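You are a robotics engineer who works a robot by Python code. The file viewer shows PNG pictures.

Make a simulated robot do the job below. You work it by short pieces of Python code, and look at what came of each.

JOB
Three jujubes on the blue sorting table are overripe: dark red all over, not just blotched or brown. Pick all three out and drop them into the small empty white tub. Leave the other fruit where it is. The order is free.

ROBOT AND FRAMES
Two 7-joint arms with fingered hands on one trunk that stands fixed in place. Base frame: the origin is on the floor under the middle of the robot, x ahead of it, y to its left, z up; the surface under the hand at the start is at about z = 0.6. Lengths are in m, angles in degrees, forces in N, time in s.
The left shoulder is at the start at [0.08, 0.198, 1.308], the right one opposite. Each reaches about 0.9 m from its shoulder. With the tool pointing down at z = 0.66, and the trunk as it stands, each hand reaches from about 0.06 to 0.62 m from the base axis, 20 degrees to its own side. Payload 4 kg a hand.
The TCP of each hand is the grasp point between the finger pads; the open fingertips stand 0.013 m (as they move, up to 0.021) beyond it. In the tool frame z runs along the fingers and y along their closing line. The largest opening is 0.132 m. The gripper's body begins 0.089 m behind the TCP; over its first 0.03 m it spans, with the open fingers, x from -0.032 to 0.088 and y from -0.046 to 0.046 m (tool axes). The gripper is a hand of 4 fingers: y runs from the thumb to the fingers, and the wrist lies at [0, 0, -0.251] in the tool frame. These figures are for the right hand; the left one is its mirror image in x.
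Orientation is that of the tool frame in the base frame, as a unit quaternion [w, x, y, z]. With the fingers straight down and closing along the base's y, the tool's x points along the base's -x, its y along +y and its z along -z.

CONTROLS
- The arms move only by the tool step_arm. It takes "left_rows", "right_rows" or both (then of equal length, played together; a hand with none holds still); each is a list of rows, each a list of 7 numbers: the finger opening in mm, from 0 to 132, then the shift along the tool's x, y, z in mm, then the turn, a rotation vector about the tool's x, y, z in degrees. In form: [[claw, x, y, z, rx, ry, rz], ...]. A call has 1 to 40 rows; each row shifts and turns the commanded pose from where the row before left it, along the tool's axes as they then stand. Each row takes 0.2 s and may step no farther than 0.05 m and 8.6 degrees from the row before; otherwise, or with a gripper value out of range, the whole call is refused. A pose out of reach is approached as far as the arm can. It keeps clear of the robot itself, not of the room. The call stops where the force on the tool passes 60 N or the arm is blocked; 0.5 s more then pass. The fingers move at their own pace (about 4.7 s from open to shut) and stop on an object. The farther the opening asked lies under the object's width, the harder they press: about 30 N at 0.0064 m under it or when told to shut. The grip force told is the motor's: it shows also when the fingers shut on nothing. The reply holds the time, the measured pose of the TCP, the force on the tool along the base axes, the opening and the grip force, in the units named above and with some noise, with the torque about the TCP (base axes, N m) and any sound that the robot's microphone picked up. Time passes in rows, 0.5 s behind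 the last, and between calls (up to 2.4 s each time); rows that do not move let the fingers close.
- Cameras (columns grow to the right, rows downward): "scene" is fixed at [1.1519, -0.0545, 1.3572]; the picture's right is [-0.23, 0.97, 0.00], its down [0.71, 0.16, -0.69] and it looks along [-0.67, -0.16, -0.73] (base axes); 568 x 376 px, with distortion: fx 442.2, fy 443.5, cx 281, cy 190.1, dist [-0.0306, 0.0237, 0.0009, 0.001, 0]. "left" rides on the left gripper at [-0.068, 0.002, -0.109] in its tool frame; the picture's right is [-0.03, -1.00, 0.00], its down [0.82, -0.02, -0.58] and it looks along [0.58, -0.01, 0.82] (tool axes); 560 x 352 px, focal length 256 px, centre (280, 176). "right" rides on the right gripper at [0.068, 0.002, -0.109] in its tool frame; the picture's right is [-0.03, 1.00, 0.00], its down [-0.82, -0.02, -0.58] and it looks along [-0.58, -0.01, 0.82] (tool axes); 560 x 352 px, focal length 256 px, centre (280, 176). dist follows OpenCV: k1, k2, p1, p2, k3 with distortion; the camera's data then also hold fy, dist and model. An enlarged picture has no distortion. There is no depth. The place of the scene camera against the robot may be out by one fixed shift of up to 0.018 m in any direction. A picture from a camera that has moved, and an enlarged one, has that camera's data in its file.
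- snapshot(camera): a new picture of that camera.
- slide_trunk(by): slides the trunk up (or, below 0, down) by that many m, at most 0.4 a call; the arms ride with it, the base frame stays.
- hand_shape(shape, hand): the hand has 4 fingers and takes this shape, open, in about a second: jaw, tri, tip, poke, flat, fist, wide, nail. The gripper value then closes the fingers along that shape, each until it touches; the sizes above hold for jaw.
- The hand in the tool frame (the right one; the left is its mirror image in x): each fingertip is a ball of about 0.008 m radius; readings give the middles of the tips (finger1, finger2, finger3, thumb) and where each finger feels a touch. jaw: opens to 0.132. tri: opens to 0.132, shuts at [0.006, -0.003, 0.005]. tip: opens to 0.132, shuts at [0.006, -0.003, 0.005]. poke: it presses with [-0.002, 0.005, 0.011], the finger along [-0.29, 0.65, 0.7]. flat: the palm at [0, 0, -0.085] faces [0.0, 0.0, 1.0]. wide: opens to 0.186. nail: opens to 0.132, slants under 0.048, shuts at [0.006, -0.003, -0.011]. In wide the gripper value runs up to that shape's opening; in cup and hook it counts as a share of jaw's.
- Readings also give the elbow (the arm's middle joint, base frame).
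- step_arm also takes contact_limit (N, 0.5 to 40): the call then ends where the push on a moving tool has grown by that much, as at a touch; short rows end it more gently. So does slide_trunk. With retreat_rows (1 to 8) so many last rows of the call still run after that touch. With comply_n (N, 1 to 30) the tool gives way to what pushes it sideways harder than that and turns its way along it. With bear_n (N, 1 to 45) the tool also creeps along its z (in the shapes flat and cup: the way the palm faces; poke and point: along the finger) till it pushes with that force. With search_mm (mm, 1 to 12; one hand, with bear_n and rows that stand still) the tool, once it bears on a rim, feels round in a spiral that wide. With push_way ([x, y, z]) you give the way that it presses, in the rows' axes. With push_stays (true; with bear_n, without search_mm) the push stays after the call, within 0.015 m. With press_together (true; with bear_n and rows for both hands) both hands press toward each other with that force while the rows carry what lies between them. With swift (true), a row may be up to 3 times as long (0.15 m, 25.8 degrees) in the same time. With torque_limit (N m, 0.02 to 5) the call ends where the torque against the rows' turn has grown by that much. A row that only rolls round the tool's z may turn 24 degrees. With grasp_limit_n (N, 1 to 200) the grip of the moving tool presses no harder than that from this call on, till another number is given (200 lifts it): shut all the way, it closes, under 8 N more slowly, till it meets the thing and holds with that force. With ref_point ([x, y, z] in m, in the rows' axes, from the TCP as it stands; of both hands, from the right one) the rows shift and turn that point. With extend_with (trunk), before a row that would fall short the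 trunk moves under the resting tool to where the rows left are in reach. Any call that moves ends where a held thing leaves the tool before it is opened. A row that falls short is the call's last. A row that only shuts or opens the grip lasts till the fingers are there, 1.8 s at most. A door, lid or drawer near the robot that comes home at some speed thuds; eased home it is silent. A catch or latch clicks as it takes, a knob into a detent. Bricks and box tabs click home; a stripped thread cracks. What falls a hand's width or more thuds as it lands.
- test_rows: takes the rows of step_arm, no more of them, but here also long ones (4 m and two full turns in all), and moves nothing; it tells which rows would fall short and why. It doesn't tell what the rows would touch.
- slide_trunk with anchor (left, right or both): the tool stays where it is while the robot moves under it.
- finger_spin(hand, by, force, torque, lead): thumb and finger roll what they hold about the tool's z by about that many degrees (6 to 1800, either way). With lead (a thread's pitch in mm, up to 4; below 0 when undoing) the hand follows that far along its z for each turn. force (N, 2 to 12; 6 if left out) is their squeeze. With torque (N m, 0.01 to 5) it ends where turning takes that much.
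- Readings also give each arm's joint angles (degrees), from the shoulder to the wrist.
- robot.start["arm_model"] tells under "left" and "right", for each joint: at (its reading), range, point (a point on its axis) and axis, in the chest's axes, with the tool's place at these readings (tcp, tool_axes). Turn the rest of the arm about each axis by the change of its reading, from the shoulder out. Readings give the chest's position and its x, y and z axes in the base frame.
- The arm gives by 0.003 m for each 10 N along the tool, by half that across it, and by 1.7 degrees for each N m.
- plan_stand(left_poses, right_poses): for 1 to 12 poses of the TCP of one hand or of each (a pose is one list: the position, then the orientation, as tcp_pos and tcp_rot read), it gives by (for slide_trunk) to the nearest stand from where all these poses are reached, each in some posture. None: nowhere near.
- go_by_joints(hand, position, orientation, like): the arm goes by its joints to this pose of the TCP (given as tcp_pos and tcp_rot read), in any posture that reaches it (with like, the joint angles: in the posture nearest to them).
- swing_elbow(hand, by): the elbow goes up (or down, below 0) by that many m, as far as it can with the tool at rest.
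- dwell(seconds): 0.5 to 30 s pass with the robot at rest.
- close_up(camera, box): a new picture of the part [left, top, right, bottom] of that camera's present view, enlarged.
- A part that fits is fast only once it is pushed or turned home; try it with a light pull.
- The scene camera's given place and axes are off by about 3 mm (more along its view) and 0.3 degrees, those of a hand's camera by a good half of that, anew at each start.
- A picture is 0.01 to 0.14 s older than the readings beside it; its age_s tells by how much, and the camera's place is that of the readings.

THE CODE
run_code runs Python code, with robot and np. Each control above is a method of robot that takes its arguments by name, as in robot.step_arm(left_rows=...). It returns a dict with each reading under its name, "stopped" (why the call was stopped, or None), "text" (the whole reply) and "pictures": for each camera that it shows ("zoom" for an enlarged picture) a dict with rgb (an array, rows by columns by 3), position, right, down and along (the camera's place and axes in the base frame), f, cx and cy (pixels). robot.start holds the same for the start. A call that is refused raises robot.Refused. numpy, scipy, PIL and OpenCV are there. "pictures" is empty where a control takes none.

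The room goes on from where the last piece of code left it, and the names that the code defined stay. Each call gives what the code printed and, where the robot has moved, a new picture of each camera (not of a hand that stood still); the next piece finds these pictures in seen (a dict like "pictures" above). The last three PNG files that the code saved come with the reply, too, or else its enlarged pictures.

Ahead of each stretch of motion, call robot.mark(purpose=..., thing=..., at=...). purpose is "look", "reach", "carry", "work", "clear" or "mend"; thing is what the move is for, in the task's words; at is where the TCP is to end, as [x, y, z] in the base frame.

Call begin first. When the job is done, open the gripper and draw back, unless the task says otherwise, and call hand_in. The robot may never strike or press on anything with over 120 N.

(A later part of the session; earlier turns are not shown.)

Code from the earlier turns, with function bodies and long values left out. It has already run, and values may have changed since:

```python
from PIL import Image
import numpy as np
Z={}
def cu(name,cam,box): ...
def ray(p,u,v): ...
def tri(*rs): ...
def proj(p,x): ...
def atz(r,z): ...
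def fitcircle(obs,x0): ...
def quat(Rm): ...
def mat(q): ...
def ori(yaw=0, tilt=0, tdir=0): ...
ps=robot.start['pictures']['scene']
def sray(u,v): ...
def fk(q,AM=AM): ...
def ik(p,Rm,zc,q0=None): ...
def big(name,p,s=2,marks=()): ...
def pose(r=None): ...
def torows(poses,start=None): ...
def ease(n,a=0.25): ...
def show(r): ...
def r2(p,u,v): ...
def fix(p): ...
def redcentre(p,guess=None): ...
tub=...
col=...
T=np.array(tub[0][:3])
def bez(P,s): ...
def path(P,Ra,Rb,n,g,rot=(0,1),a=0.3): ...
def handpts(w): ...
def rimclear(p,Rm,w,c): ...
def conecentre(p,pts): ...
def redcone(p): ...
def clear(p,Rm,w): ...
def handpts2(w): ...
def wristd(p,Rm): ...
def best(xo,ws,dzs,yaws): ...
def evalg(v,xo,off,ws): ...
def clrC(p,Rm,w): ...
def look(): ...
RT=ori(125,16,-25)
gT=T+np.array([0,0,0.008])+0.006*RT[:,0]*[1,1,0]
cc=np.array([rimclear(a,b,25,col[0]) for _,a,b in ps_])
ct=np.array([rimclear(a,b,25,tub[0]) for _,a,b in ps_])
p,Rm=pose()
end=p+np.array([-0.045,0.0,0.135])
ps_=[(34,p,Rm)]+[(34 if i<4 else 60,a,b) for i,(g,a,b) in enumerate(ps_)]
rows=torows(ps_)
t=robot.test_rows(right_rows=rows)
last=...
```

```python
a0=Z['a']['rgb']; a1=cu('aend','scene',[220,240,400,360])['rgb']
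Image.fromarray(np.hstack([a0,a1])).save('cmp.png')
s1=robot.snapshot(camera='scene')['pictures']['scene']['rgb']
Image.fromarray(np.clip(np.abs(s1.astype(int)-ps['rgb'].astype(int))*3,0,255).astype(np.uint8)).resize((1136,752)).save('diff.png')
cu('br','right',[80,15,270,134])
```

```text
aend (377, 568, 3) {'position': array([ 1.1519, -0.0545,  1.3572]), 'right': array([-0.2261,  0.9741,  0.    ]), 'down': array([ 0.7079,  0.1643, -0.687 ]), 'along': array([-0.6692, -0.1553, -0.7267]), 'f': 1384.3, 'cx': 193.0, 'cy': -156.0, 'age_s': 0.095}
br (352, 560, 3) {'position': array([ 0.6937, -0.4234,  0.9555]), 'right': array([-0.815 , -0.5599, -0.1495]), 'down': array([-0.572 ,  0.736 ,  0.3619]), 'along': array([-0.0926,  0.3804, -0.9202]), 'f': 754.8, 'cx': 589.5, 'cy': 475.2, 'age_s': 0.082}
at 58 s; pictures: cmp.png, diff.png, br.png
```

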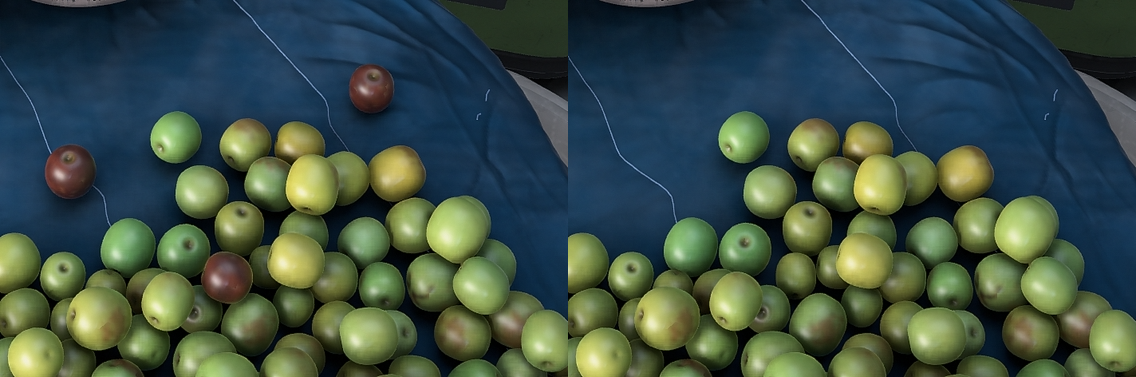

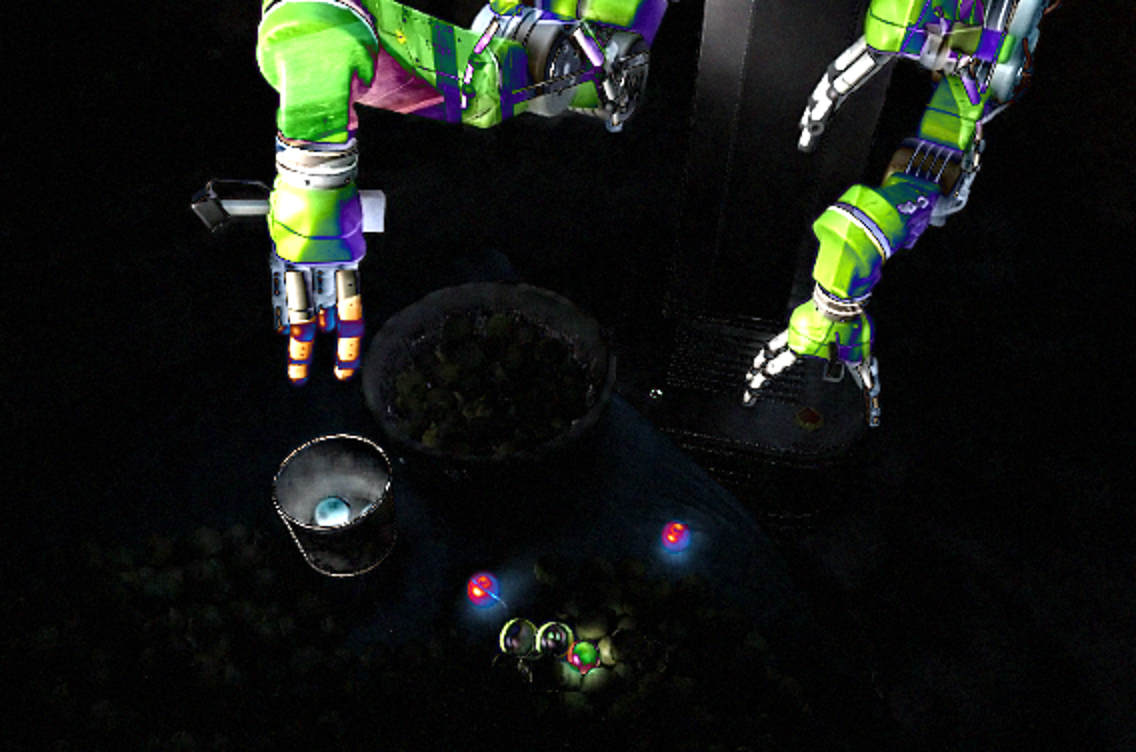

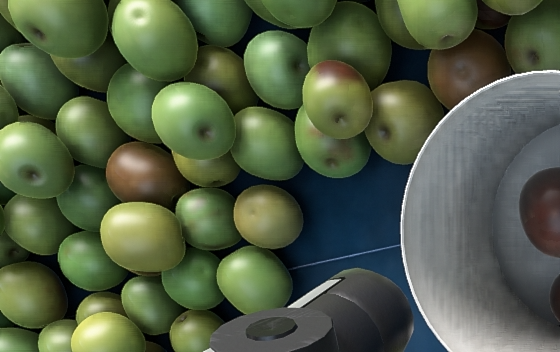

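Request:
hand_in()

```text
Handed in.
```

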